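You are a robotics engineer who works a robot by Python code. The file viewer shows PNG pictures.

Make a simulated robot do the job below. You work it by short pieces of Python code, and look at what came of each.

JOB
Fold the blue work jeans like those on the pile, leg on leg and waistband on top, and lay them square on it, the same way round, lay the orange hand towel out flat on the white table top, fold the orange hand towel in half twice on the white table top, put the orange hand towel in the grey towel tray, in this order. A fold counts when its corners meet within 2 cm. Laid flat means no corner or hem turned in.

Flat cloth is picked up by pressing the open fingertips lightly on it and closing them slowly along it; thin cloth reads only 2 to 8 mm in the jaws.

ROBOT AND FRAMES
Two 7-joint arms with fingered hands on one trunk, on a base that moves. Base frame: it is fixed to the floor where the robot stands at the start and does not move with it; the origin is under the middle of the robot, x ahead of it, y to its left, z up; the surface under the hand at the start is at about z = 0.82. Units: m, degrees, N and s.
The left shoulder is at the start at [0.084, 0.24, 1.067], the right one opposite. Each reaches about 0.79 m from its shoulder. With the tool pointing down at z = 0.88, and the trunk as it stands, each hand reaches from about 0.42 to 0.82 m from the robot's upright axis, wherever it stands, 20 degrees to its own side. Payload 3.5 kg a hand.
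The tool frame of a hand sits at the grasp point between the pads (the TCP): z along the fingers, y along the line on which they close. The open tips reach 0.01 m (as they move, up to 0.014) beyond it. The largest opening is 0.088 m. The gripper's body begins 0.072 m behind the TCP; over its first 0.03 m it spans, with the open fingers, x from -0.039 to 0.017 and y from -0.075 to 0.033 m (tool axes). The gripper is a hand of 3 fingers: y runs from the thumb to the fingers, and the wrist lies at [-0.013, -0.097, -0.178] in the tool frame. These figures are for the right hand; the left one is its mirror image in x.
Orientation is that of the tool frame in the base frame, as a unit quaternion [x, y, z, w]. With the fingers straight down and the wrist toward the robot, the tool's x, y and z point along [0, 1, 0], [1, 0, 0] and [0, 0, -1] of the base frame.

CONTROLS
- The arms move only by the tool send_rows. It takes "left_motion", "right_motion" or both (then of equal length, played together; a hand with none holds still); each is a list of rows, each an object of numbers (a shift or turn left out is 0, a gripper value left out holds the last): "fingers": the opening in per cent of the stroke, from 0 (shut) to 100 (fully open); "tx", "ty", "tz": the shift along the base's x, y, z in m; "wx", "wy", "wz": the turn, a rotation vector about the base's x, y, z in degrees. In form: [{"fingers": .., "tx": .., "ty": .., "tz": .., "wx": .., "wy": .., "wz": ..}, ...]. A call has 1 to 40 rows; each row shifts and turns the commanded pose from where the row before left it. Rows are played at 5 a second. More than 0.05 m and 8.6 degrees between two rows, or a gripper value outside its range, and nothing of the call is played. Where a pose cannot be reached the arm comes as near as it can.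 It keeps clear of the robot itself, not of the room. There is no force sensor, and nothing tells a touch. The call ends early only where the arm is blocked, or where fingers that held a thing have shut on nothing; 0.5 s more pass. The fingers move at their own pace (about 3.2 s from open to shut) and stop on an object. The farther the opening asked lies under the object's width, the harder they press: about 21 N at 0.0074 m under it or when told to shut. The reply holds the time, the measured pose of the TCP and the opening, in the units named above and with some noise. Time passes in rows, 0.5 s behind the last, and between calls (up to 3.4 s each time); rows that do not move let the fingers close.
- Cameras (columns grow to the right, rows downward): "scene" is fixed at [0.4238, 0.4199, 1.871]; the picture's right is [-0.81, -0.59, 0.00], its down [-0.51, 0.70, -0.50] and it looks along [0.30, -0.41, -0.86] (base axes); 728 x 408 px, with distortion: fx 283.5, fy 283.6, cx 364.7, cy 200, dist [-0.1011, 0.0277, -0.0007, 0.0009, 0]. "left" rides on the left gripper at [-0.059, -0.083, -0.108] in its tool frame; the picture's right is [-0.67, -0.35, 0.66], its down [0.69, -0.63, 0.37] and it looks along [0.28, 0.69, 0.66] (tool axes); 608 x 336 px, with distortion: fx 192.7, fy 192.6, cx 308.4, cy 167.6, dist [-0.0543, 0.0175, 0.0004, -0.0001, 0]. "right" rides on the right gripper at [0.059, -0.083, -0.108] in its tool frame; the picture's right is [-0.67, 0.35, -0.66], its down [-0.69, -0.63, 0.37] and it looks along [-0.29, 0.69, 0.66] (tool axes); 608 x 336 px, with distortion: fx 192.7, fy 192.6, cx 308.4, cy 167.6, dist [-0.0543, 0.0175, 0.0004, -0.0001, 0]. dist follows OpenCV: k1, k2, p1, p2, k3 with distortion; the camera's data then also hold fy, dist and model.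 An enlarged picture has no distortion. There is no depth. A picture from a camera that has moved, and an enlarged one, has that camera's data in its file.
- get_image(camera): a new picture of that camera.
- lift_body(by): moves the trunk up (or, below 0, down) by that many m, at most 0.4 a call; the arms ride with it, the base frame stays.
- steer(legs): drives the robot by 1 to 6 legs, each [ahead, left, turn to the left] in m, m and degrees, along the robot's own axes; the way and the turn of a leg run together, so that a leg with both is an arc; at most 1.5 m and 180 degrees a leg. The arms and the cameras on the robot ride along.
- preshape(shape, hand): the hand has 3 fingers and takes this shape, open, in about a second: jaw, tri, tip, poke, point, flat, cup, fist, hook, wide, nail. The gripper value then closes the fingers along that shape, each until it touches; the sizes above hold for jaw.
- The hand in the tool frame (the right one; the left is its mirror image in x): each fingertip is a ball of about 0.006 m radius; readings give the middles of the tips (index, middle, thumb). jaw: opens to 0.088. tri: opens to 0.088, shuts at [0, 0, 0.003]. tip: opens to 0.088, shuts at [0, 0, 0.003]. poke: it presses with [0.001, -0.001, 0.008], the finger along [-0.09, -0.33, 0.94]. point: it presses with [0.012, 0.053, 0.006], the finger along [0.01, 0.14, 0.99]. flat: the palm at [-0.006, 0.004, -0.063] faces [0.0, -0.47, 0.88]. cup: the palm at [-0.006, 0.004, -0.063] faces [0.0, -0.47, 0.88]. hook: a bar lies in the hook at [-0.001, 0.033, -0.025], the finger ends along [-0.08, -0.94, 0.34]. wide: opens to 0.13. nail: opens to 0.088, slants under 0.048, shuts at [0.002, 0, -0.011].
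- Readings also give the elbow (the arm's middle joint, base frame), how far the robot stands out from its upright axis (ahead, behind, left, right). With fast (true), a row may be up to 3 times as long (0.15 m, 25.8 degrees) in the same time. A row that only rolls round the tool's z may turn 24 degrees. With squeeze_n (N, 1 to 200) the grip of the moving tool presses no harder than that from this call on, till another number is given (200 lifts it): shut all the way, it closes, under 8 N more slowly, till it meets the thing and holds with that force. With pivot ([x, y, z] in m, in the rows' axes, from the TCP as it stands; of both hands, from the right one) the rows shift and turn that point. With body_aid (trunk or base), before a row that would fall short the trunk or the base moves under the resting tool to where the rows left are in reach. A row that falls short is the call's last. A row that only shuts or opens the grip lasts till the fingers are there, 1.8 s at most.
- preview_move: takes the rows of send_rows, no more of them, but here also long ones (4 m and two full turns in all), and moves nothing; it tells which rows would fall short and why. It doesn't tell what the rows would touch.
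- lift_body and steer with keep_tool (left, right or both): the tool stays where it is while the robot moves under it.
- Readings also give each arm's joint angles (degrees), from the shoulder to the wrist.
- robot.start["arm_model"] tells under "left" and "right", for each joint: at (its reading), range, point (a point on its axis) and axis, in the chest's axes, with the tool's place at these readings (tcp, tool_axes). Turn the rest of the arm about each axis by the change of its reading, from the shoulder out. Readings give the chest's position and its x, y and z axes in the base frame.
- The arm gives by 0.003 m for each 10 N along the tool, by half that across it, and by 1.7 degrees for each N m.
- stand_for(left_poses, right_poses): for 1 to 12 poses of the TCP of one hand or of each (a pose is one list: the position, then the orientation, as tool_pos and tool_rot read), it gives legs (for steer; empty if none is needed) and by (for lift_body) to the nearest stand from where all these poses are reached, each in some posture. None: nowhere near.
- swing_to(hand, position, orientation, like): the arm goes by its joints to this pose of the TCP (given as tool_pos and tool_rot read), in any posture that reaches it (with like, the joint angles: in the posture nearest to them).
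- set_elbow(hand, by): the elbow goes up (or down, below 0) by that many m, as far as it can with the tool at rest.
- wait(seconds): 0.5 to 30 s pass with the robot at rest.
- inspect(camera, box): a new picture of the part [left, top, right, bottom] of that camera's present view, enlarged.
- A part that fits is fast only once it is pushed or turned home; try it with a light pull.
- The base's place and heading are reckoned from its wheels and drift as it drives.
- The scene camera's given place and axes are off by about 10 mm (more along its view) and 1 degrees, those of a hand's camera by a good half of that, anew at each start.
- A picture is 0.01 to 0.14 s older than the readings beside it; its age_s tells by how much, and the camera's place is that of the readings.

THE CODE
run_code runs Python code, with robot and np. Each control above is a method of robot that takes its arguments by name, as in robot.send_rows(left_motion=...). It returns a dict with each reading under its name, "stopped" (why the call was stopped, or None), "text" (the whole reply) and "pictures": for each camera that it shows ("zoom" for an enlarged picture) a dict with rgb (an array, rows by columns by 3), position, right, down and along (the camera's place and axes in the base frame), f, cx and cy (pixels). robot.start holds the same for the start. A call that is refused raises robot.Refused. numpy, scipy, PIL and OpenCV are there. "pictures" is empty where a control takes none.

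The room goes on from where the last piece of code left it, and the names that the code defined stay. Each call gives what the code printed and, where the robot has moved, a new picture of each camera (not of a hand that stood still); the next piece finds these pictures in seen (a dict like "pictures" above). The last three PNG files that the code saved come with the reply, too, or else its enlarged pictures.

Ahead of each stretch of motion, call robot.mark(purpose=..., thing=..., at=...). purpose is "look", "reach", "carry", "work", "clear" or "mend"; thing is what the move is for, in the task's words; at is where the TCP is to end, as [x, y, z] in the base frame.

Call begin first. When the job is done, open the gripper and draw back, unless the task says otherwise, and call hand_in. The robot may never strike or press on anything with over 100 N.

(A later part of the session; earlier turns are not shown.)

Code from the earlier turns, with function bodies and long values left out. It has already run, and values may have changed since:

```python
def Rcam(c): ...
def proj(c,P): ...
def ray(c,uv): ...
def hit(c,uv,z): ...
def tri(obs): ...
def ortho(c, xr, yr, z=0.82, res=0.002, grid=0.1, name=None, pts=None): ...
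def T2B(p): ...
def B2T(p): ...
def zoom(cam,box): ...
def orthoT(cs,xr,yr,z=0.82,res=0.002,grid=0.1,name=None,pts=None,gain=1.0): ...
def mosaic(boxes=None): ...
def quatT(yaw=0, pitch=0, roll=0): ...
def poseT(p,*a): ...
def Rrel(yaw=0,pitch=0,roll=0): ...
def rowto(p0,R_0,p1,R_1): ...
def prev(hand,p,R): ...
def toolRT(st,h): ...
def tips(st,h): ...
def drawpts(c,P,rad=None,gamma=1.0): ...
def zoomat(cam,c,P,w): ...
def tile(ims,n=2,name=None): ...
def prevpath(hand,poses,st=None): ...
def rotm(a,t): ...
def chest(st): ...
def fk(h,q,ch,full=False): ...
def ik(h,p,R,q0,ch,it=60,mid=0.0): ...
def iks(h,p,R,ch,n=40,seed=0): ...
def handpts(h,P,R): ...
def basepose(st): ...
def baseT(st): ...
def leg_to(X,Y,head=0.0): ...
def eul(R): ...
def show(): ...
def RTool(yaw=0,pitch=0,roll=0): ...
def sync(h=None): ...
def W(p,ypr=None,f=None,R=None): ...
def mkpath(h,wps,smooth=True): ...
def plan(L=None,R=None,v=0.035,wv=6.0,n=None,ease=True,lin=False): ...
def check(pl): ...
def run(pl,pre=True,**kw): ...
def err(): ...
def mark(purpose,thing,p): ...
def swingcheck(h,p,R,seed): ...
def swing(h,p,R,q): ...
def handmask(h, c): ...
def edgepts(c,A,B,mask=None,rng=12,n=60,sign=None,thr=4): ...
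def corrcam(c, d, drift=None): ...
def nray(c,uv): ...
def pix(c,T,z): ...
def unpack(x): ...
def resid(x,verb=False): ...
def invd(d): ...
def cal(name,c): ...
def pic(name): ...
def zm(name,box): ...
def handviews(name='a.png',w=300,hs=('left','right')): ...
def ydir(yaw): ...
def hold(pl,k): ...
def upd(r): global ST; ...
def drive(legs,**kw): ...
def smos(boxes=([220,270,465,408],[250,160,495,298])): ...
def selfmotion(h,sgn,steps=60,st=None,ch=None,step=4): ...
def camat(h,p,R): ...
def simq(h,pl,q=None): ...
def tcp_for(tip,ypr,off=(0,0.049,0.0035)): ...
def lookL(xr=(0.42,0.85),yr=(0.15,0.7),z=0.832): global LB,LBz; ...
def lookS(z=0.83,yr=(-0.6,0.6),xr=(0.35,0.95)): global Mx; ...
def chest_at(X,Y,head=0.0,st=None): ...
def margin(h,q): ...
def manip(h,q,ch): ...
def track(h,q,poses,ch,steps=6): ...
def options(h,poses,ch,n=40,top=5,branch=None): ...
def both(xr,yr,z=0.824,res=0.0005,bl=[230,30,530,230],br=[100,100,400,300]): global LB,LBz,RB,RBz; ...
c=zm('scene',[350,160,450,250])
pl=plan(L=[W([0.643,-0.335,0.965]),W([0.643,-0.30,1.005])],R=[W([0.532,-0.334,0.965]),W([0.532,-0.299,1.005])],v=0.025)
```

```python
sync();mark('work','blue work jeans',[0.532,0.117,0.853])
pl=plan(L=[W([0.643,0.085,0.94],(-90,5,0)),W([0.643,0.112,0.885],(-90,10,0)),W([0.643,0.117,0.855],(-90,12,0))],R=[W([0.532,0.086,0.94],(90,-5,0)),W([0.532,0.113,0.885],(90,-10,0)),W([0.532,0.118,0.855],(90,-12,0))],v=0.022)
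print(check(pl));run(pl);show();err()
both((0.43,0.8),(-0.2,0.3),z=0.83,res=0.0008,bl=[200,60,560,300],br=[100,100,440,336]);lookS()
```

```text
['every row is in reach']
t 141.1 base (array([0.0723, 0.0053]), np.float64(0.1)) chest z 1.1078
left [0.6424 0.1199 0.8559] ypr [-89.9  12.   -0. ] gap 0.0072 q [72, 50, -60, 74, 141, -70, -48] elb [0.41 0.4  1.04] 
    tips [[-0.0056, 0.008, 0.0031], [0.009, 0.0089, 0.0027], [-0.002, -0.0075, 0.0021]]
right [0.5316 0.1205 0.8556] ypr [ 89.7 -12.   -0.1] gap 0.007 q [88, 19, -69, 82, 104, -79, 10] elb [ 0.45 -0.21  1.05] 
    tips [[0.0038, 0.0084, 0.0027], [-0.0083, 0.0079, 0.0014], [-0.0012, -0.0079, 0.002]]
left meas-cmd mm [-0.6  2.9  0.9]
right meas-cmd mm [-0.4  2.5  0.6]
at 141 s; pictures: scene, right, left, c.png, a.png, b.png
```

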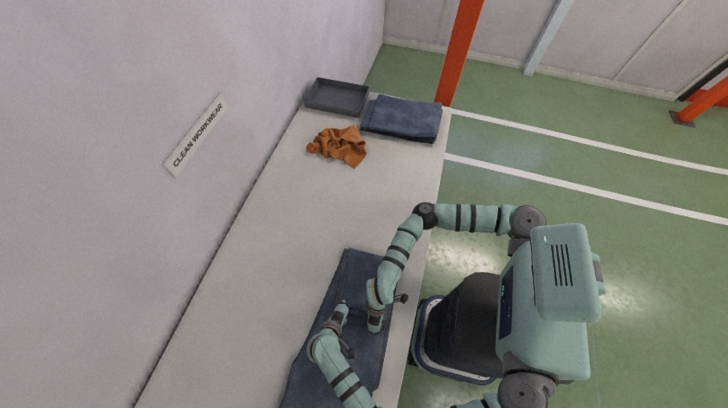

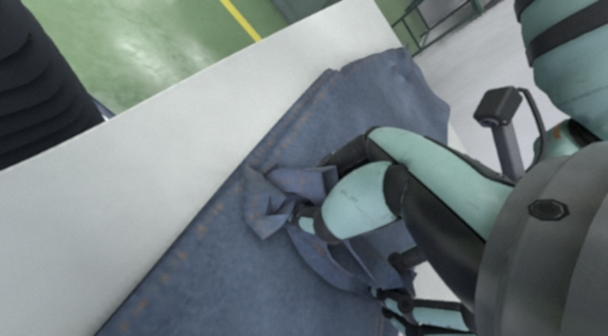

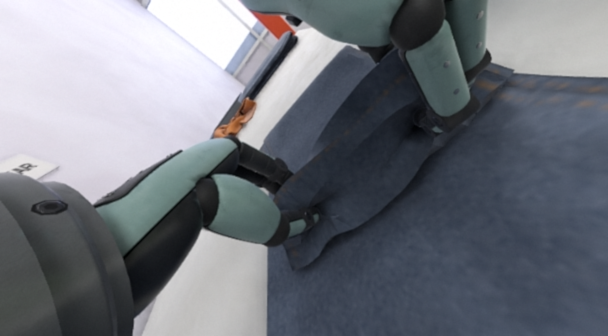

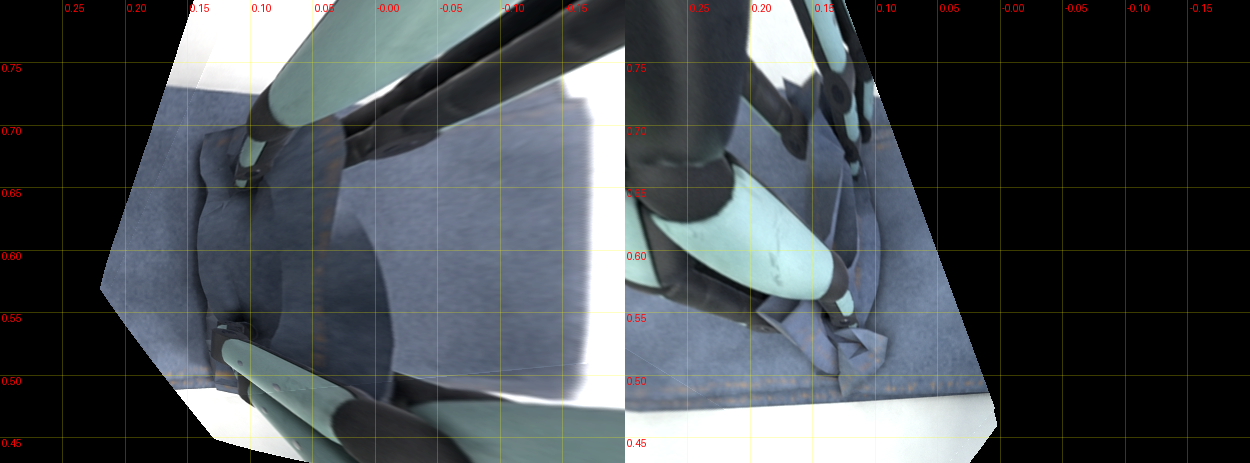

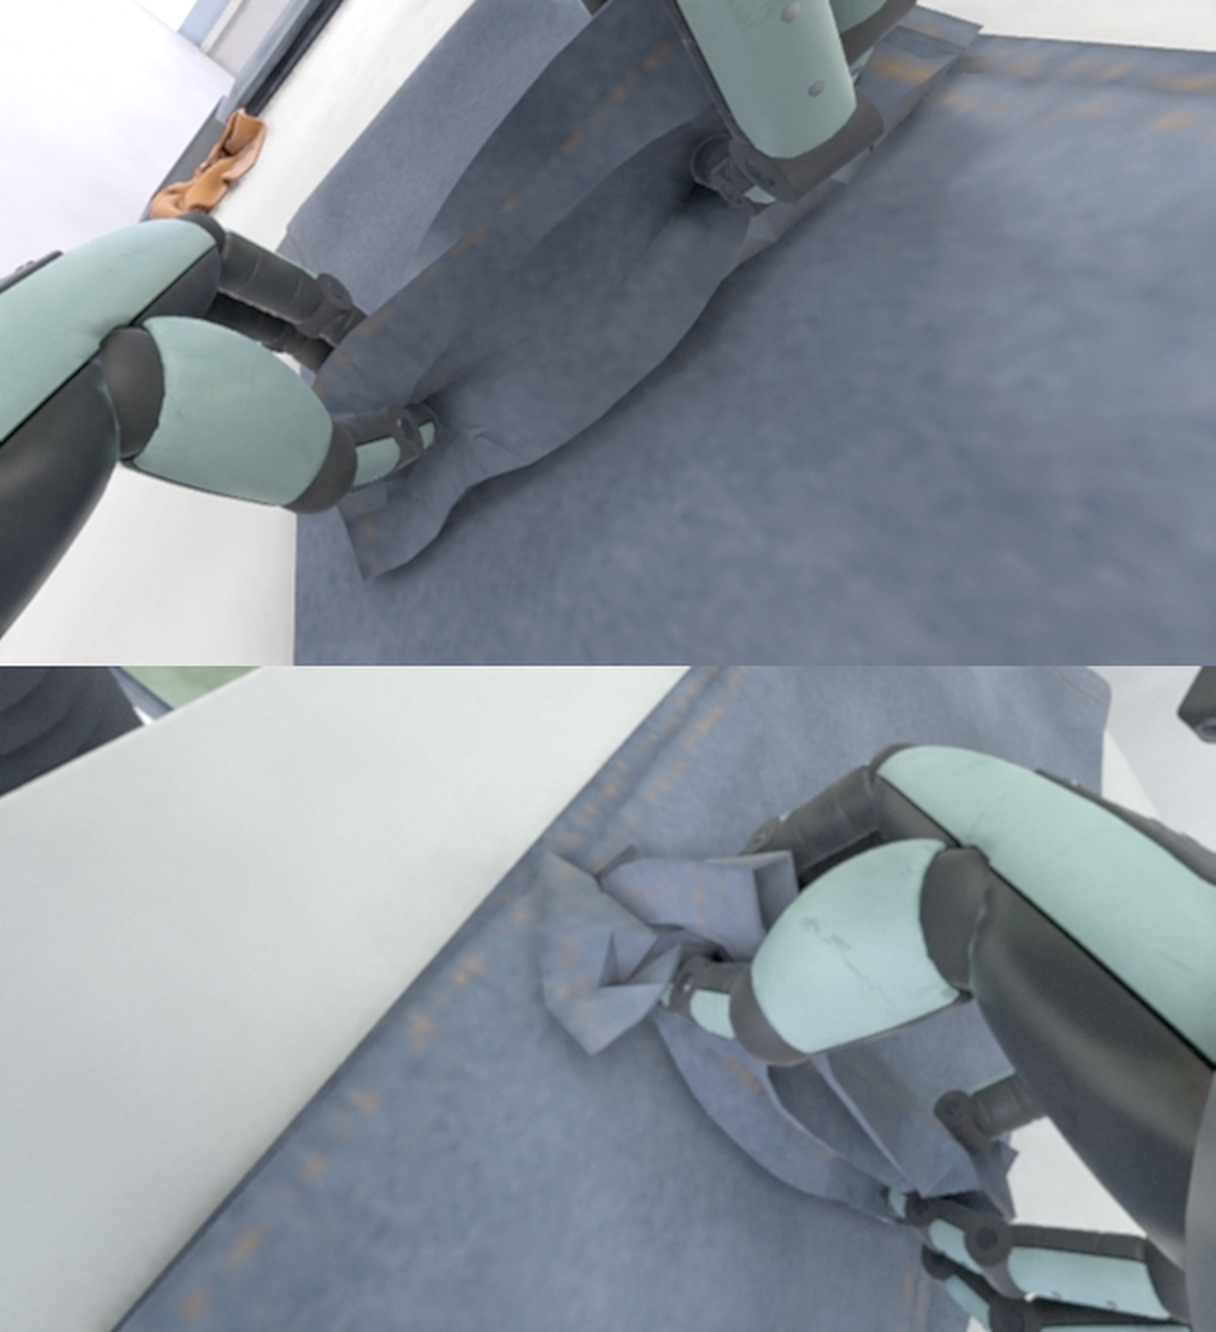

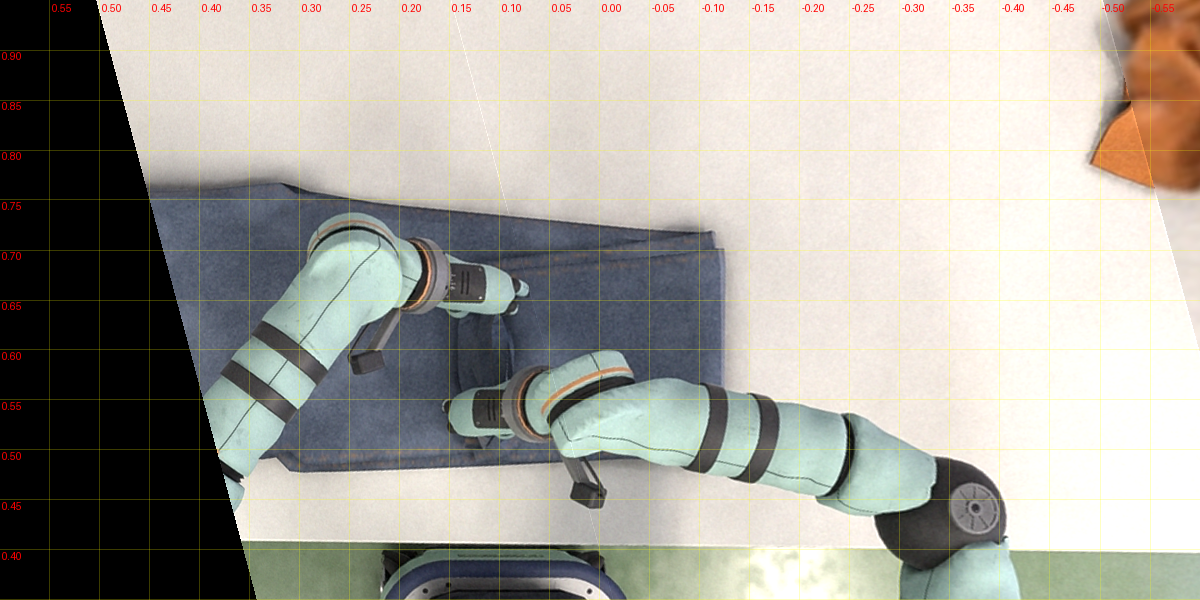

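```python
pl=plan(L=[W([0.643,0.146,0.852],(-90,25,0))],R=[W([0.530,0.147,0.852],(90,-25,0))],v=0.01,wv=3)
print(check(pl));run(pl)
mark('clear','blue work jeans',[0.53,0.23,0.92])
pl=plan(L=[W([0.643,0.148,0.855],None,42)],R=[W([0.530,0.149,0.855],None,42)],n=7,ease=False);run(pl)
pl=plan(L=[W([0.643,0.185,0.856],(-90,8,0),46),W([0.643,0.215,0.856],(-90,0,0),46),W([0.643,0.235,0.92],(-90,0,0),50)],R=[W([0.53,0.186,0.856],(90,-8,0),46),W([0.53,0.216,0.856],(90,0,0),46),W([0.53,0.226,0.92],(90,0,0),50)],v=0.02)
print(check(pl));run(pl);show();err()
both((0.43,0.8),(-0.2,0.3),z=0.83,res=0.0008,bl=[200,30,560,270],br=[100,100,440,336]);lookS()
```

```text
['every row is in reach']
['every row is in reach']
t 148.9 base (array([0.0723, 0.0053]), np.float64(0.1)) chest z 1.108
left [0.6438 0.237  0.9194] ypr [-90.1   0.1  -0.1] gap 0.0428 q [75, 60, -52, 74, 143, -93, -37] elb [0.39 0.44 1.08] 
    tips [[-0.0048, 0.0271, 0.0025], [0.0096, 0.0282, 0.003], [0.0, -0.0272, 0.0039]]
right [0.5305 0.2282 0.9196] ypr [90.  -0.3  0.2] gap 0.0426 q [94, 6, -61, 67, 105, -73, 5] elb [ 0.45 -0.14  1.07] 
    tips [[0.0047, 0.0265, 0.0043], [-0.0099, 0.0267, 0.0033], [0.0005, -0.0276, 0.0023]]
left meas-cmd mm [ 0.8  2.  -0.6]
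right meas-cmd mm [ 0.5  2.2 -0.4]
at 149 s; pictures: scene, right, left, c.png, a.png, b.png
```

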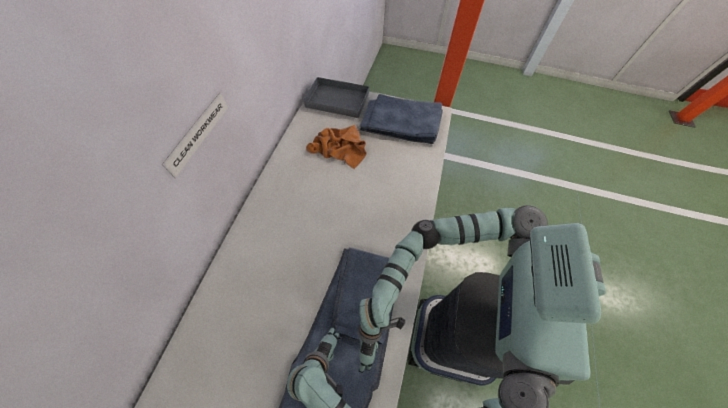

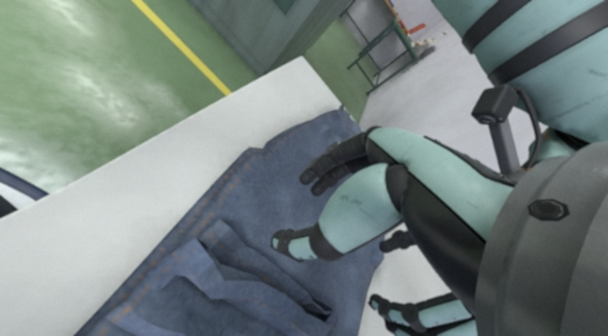

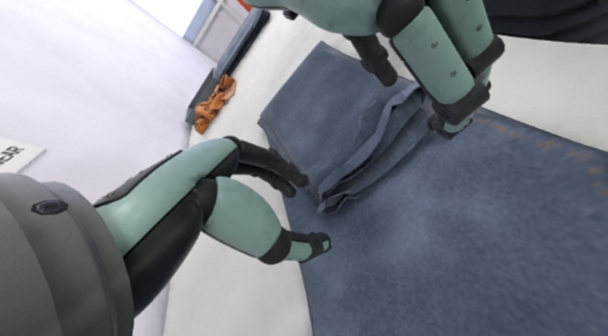

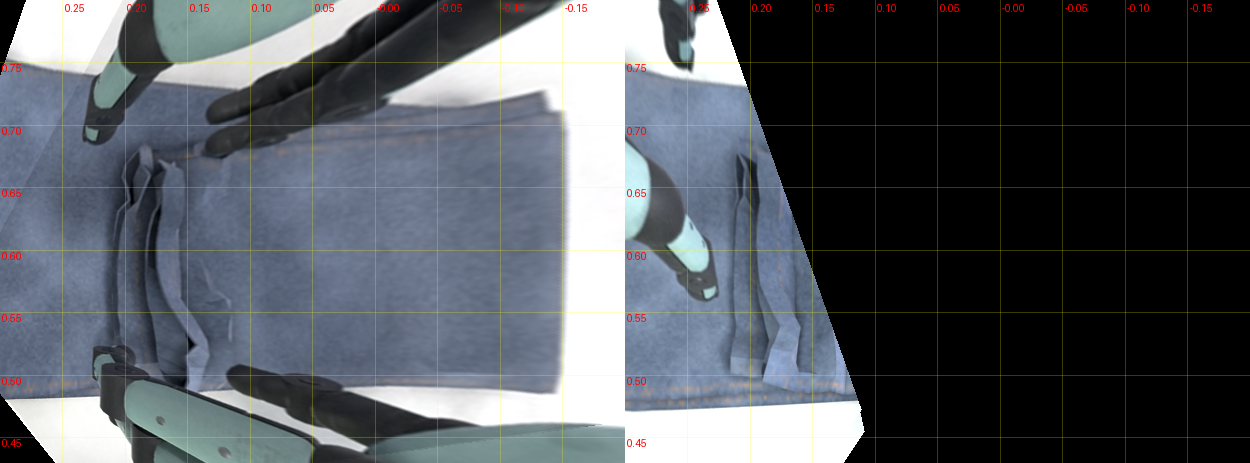

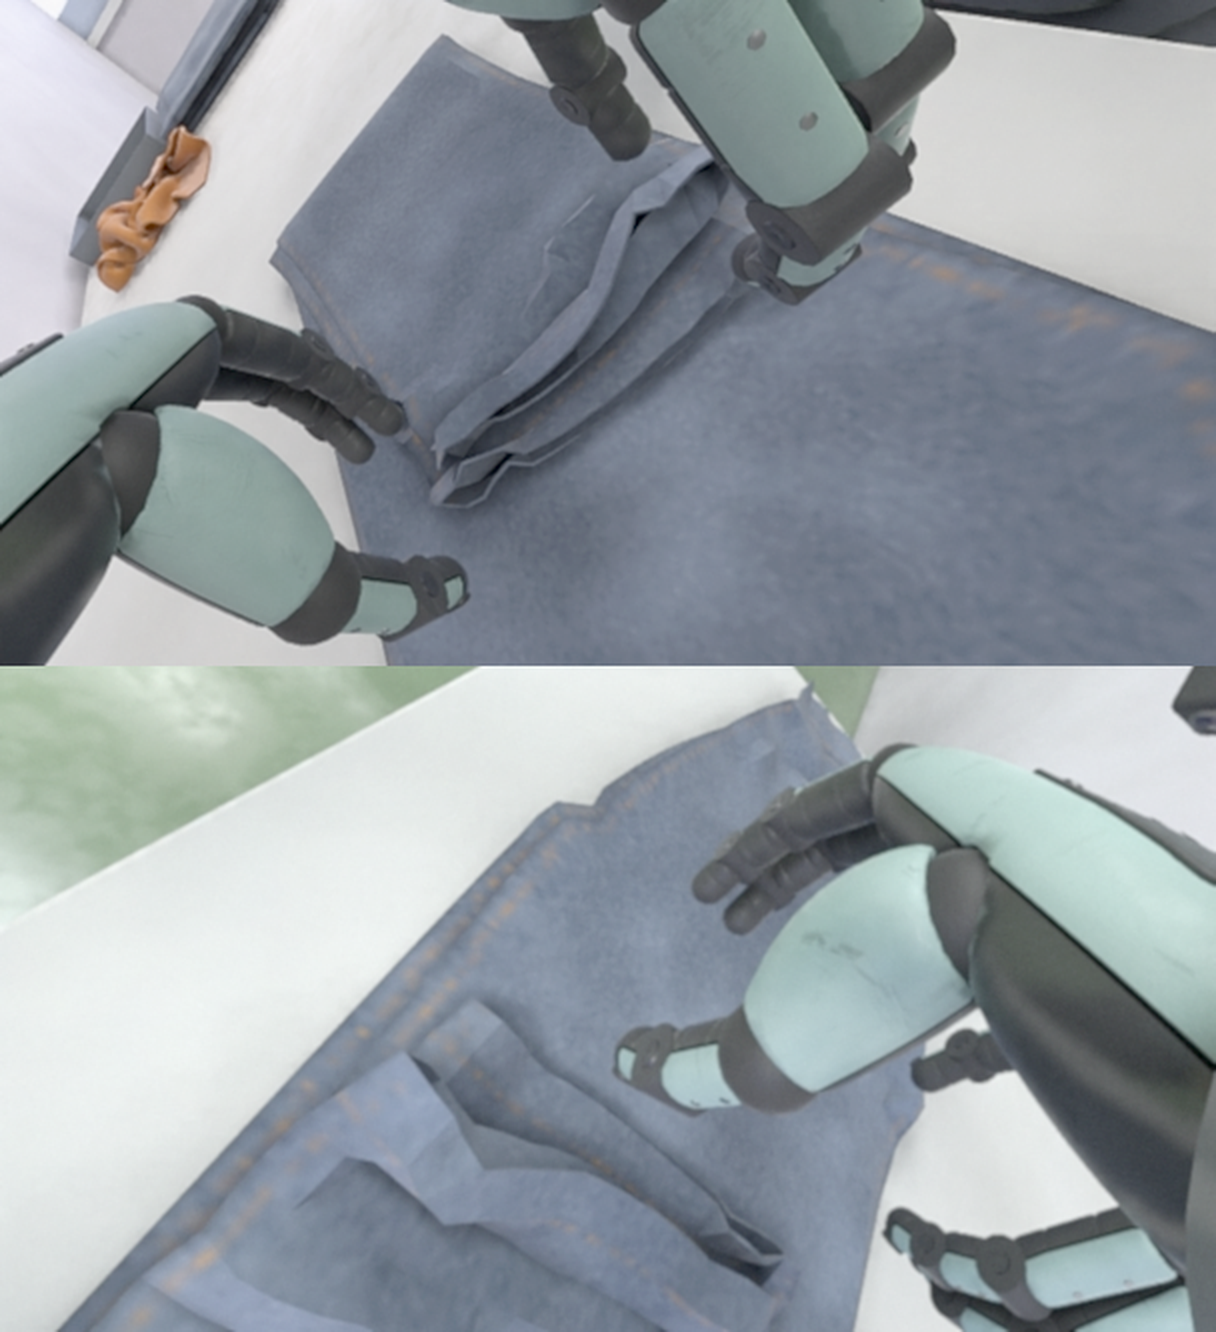

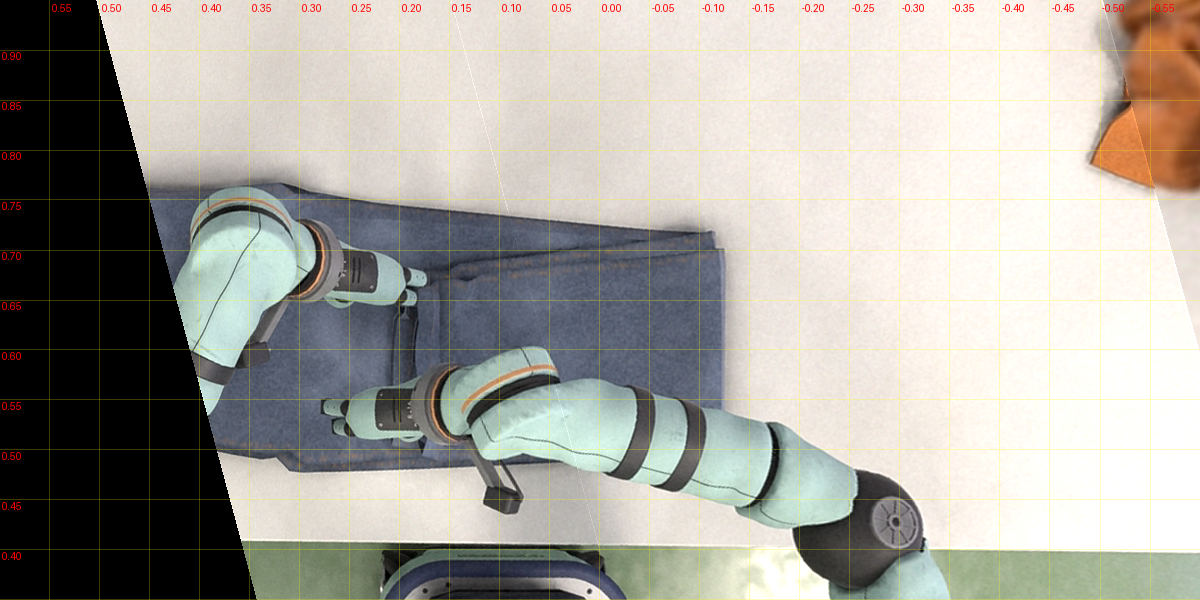

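```python
yL=(-90,-18,0);yR=(90,18,0);oL=(0,0.0445,0.0035);oR=(0,-0.045,0.002)
def TL(x,y,z): return tcp_for([x,y,z],yL,oL)
def TR(x,y,z): return tcp_for([x,y,z],yR,oR)
mark('mend','blue work jeans',TR(0.515,0.2,0.838))
pl=plan(L=[W(TL(0.655,0.14,0.885),yL,85),W(TL(0.655,0.125,0.848),None,88),W(TL(0.655,0.135,0.8385))],R=[W(TR(0.517,0.14,0.885),yR,85),W(TR(0.517,0.125,0.848),None,88),W(TR(0.517,0.135,0.8385))],v=0.018)
print(check(pl));run(pl);show();err()
pl=plan(L=[W(TL(0.655,0.192,0.8375))],R=[W(TR(0.517,0.192,0.8375))],v=0.01)
run(pl);show();err()
both((0.43,0.8),(-0.2,0.3),z=0.83,res=0.0008,bl=[200,30,560,270],br=[100,100,440,336])
```

```text
['every row is in reach']
t 151.9 base (array([0.0723, 0.0053]), np.float64(0.1)) chest z 1.108
left [0.6551 0.179  0.855 ] ypr [-90.2 -17.9   0.1] gap 0.0783 q [80, 47, -63, 72, 123, -91, -26] elb [0.42 0.38 1.07] 
    tips [[-0.0054, 0.0441, 0.0029], [0.0088, 0.0451, 0.0029], [-0.0002, -0.0457, 0.0033]]
right [0.5173 0.1801 0.8542] ypr [89.7 17.5 -0. ] gap 0.0771 q [70, 18, -58, 87, 91, -54, -7] elb [ 0.42 -0.23  0.97] 
    tips [[0.007, 0.0433, 0.0042], [-0.0083, 0.0442, 0.0034], [-0.0003, -0.0465, 0.0018]]
left meas-cmd mm [ 0.1  2.8 -0.6]
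right meas-cmd mm [ 0.3  2.9 -0.1]
t 154.0 base (array([0.0723, 0.0053]), np.float64(0.1)) chest z 1.108
left [0.6549 0.2353 0.8537] ypr [-90.2 -17.9   0.1] gap 0.0785 q [77, 53, -61, 71, 126, -93, -31] elb [0.41 0.4  1.07] 
    tips [[-0.0039, 0.045, 0.0045], [0.0088, 0.0451, 0.0029], [-0.0002, -0.0457, 0.0033]]
right [0.5173 0.2373 0.8534] ypr [89.9 17.6  0. ] gap 0.0775 q [74, 8, -59, 75, 90, -52, -9] elb [ 0.42 -0.18  0.98] 
    tips [[0.007, 0.0433, 0.0042], [-0.0083, 0.0442, 0.0034], [0.0004, -0.045, 0.0032]]
left meas-cmd mm [-0.1  2.1 -0.9]
right meas-cmd mm [0.3 3.1 0.1]
at 154 s; pictures: scene, right, left, c.png, a.png
```

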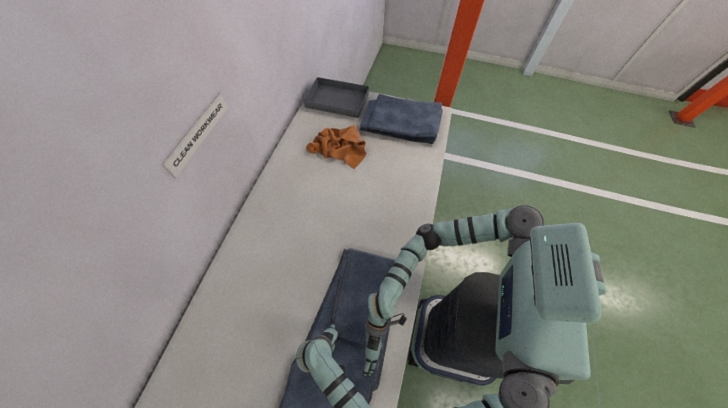

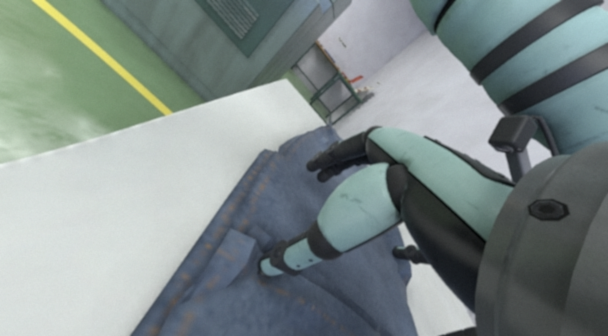

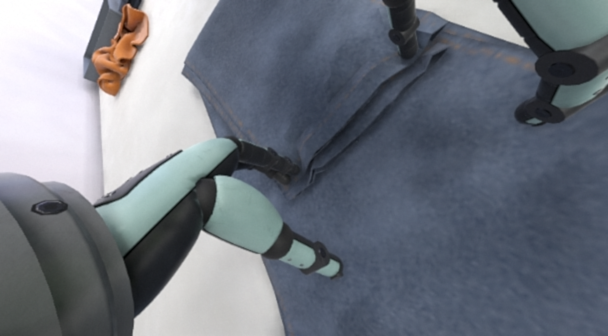

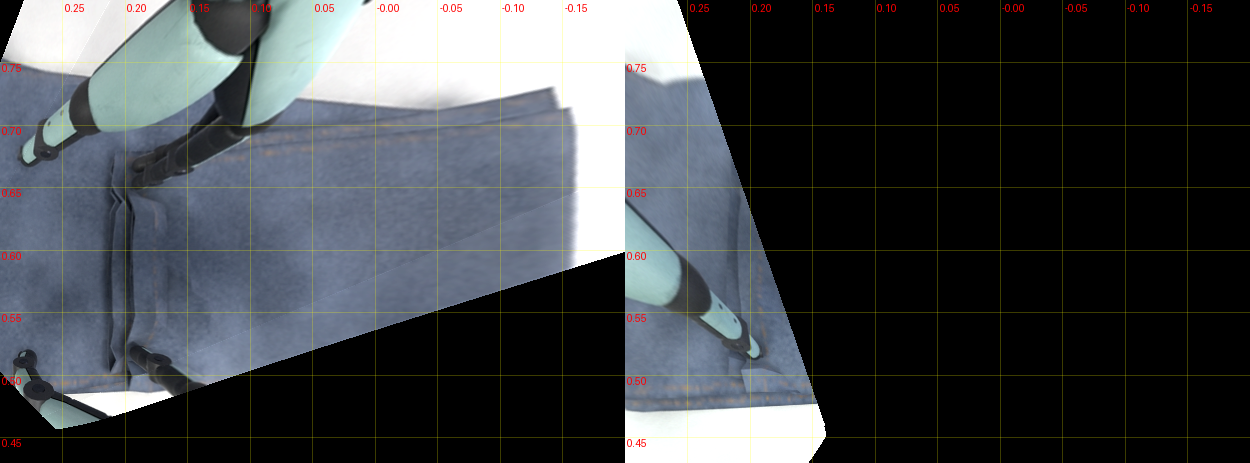

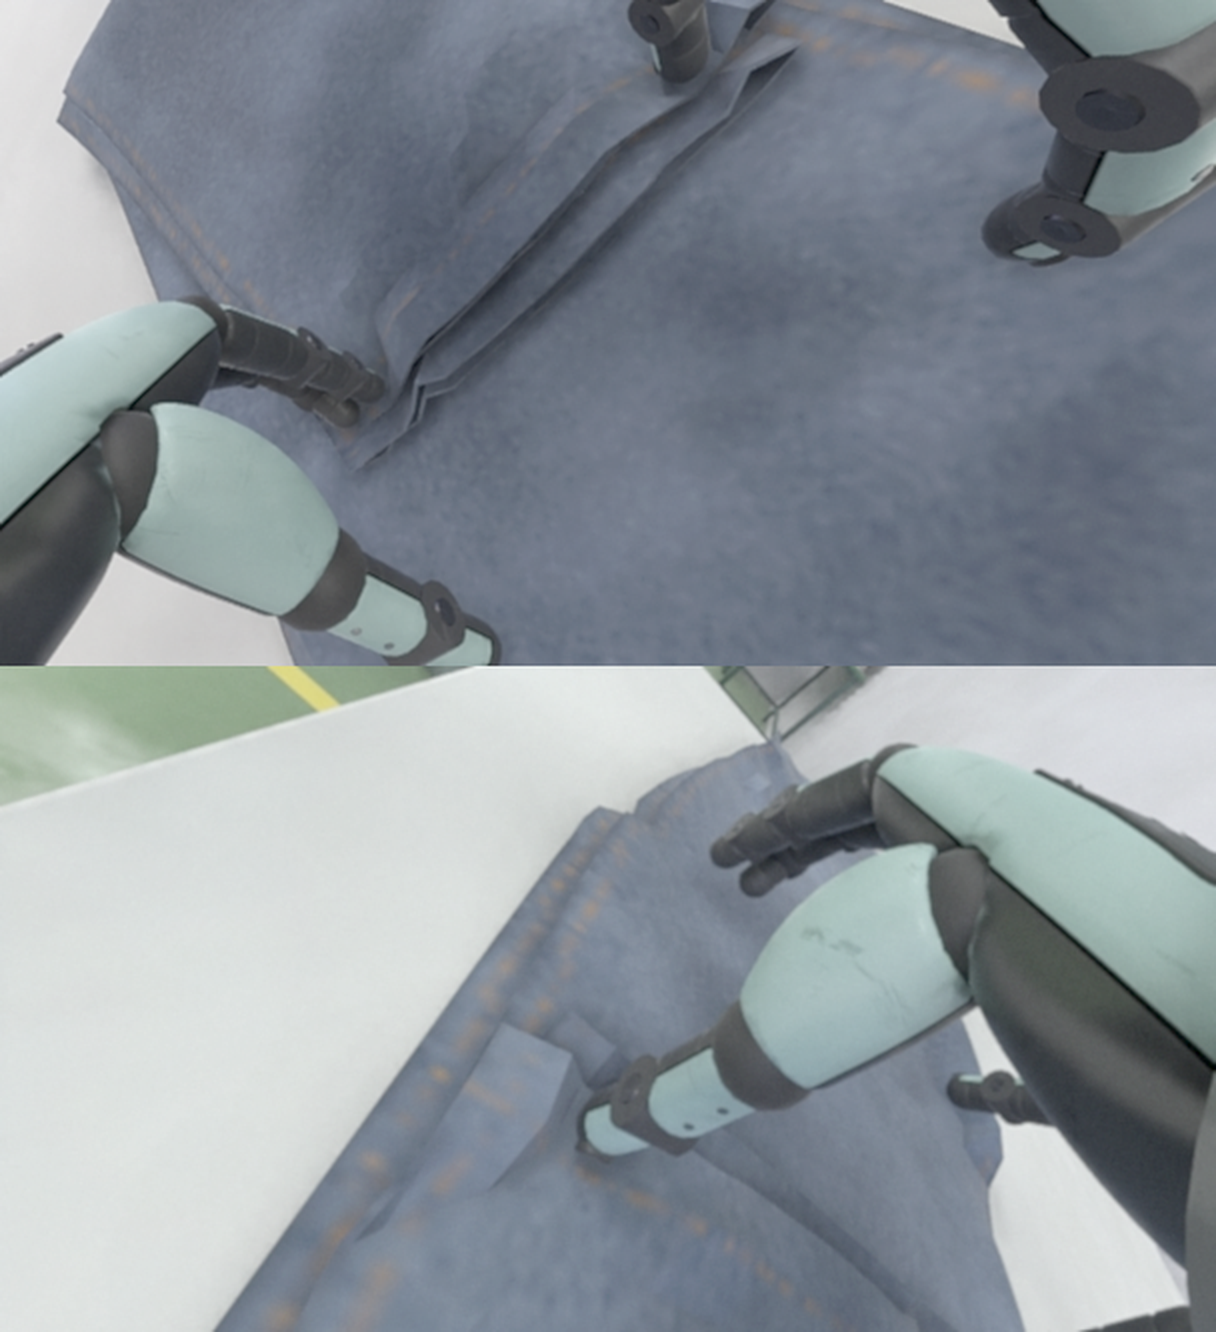

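```python
pl=plan(L=[W(TL(0.655,0.194,0.834))],R=[W(TR(0.517,0.194,0.834))],n=3);run(pl);err()
mark('reach','blue work jeans',[0.6,0.25,0.92])
pl=plan(L=[W([0.655,0.245,0.885],None,75),W([0.67,0.265,0.92],(-90,-8,0),66)],R=[W([0.517,0.24,0.885],None,75),W([0.535,0.23,0.92],(90,5,0),66)],v=0.025);run(pl);show()
both((0.43,0.8),(0.05,0.35),z=0.835,res=0.0005,bl=[260,30,520,270],br=[120,150,400,336]);lookS()
```

```text
left meas-cmd mm [-0.5  1.5  0.5]
right meas-cmd mm [0.3 1.6 1.6]
t 157.1 base (array([0.0723, 0.0053]), np.float64(0.1)) chest z 1.108
left [0.6699 0.2668 0.9192] ypr [-90.2  -8.1  -0.1] gap 0.0583 q [80, 57, -55, 63, 140, -101, -37] elb [0.4  0.42 1.09] 
    tips [[-0.0056, 0.0354, 0.0036], [0.009, 0.0359, 0.0024], [-0.001, -0.036, 0.0034]]
right [0.5354 0.232  0.9188] ypr [89.9  4.7  0.1] gap 0.0572 q [90, 7, -59, 68, 102, -69, 2] elb [ 0.44 -0.15  1.05] 
    tips [[0.0053, 0.0346, 0.0037], [-0.0088, 0.0343, 0.002], [0.0001, -0.0346, 0.002]]
at 157 s; pictures: scene, right, left, c.png, a.png, b.png
```

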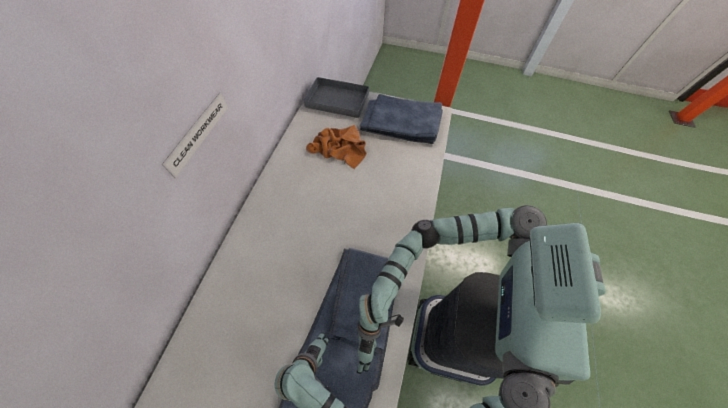

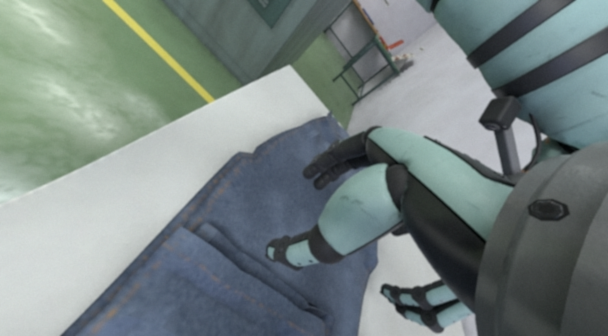

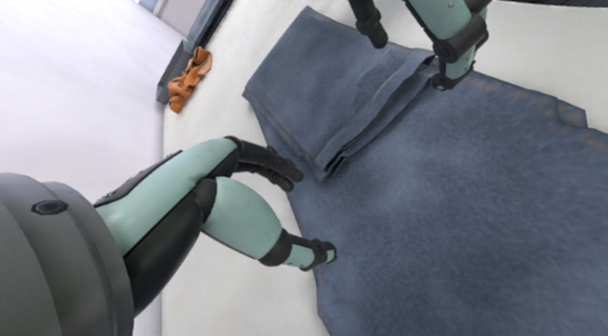

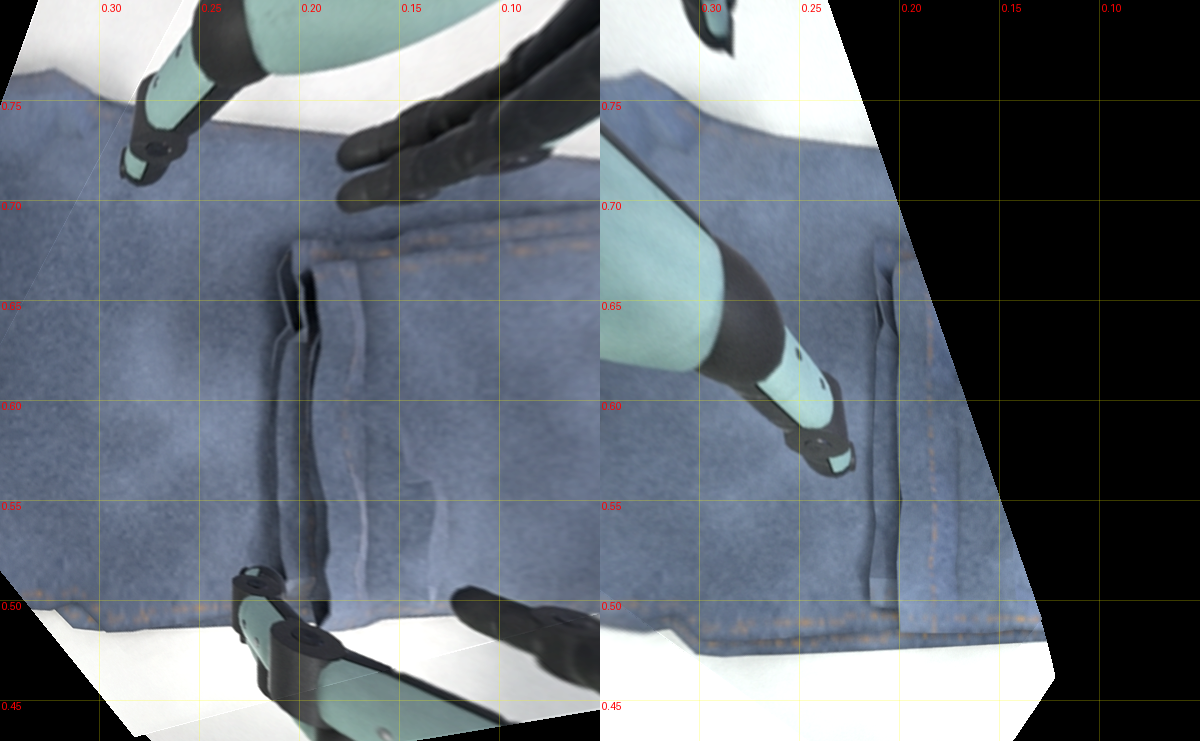

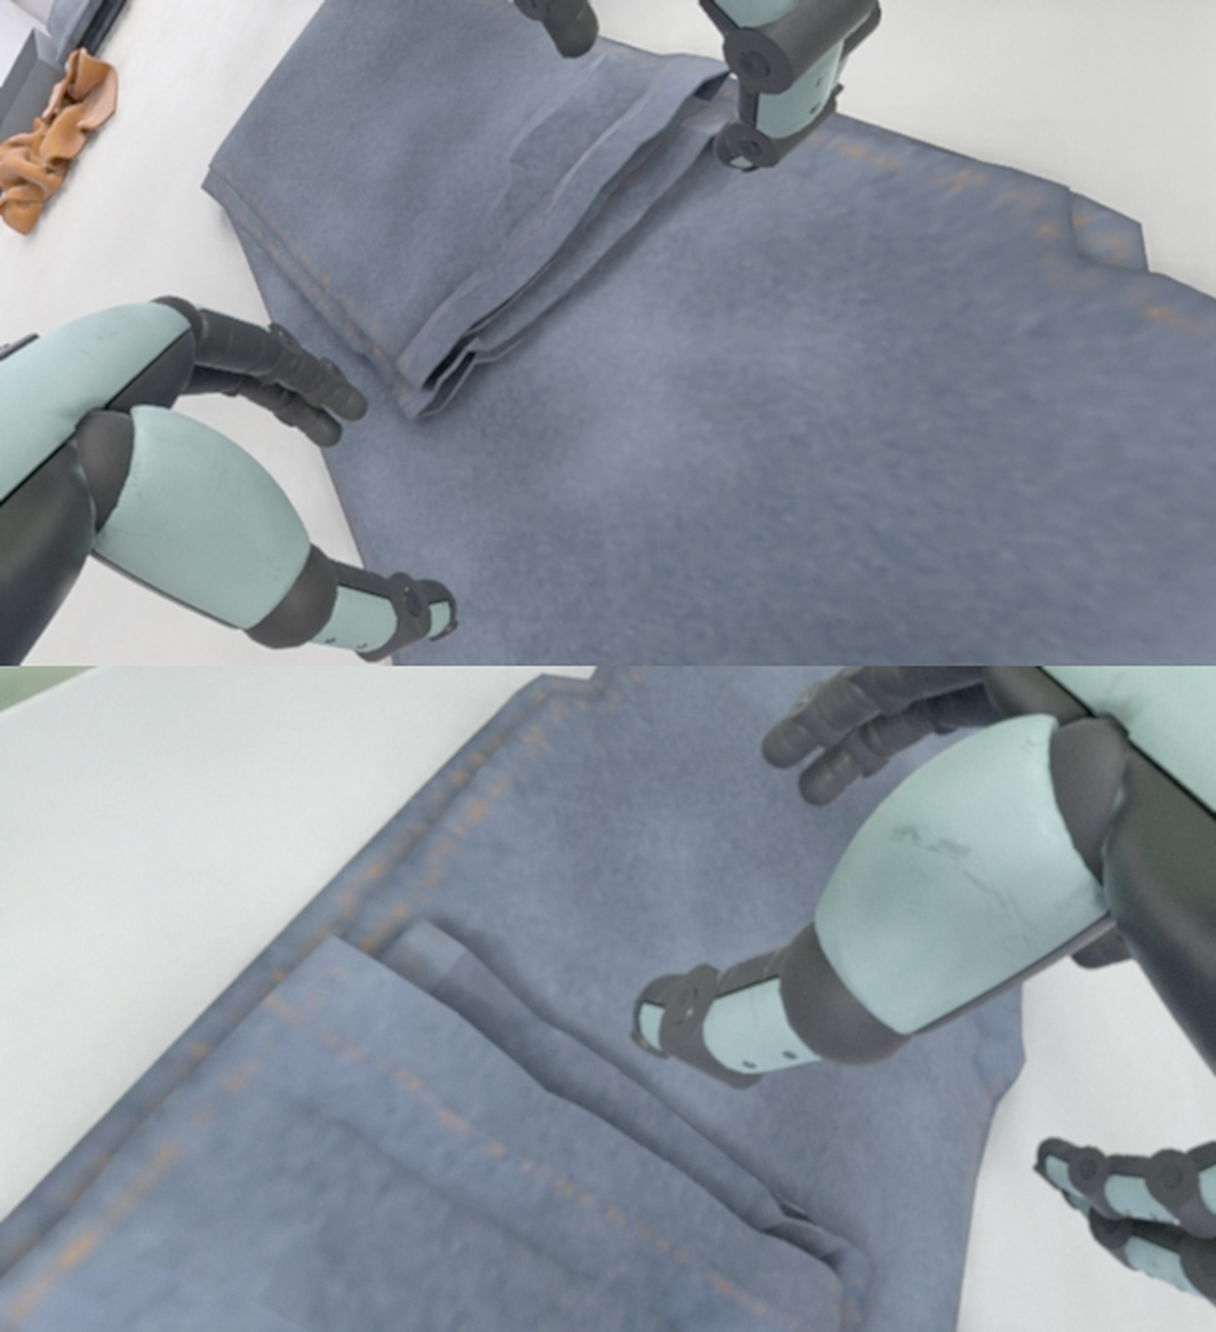

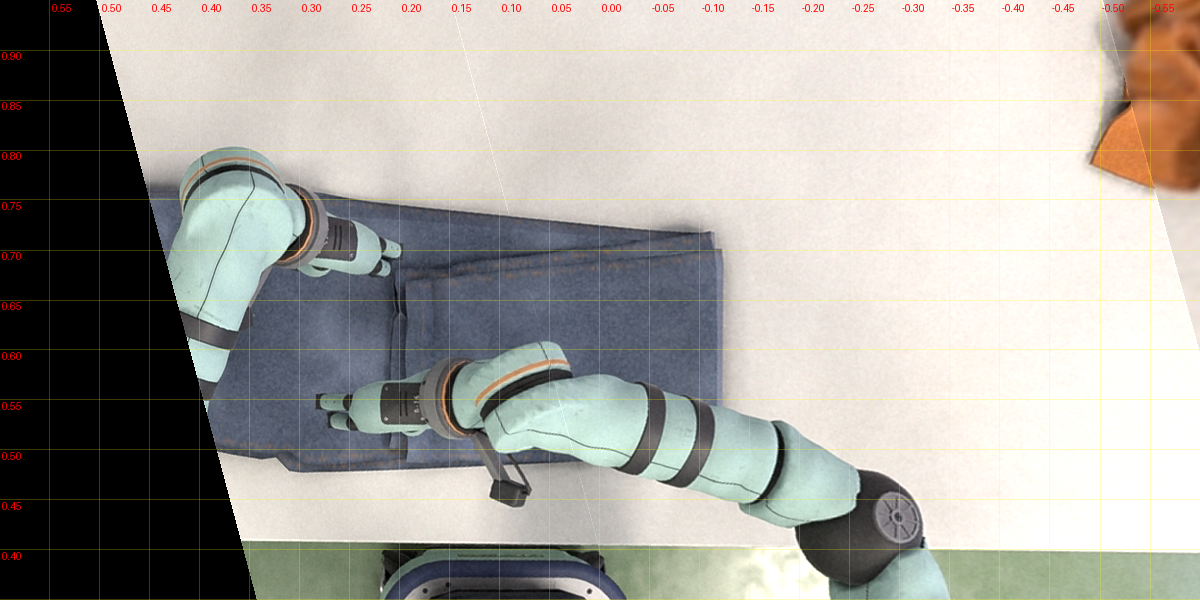

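```python
yR=(90,8,0);oR=(0,-0.0346,0.002)
mark('mend','blue work jeans',TR(0.493,0.178,0.845))
pl=plan(R=[W(TR(0.472,0.172,0.88),yR),W(TR(0.466,0.17,0.847)),W(TR(0.478,0.172,0.845)),W(TR(0.494,0.18,0.845))],v=0.013)
print(check(pl));run(pl);show();err()
both((0.43,0.8),(0.05,0.35),z=0.838,res=0.0005,bl=[300,20,500,200],br=[160,150,400,336])
```

```text
['every row is in reach']
t 160.2 base (array([0.0723, 0.0053]), np.float64(0.1)) chest z 1.1079
left [0.6699 0.2668 0.9192] ypr [-90.2  -8.1  -0.1] gap 0.0583 q [80, 57, -55, 63, 140, -101, -37] elb [0.4  0.42 1.09] 
    tips [[-0.0056, 0.0354, 0.0036], [0.009, 0.0359, 0.0024], [-0.001, -0.036, 0.0034]]
right [0.4944 0.2157 0.8511] ypr [89.9  7.8  0.2] gap 0.0572 q [80, 11, -65, 82, 90, -59, 6] elb [ 0.44 -0.19  1.  ] 
    tips [[0.0053, 0.0346, 0.0037], [-0.0088, 0.0343, 0.002], [0.0001, -0.0346, 0.002]]
left meas-cmd mm [-0.1  1.8 -0.8]
right meas-cmd mm [ 0.4  1.7 -0.7]
at 160 s; pictures: scene, right, c.png, a.png
```

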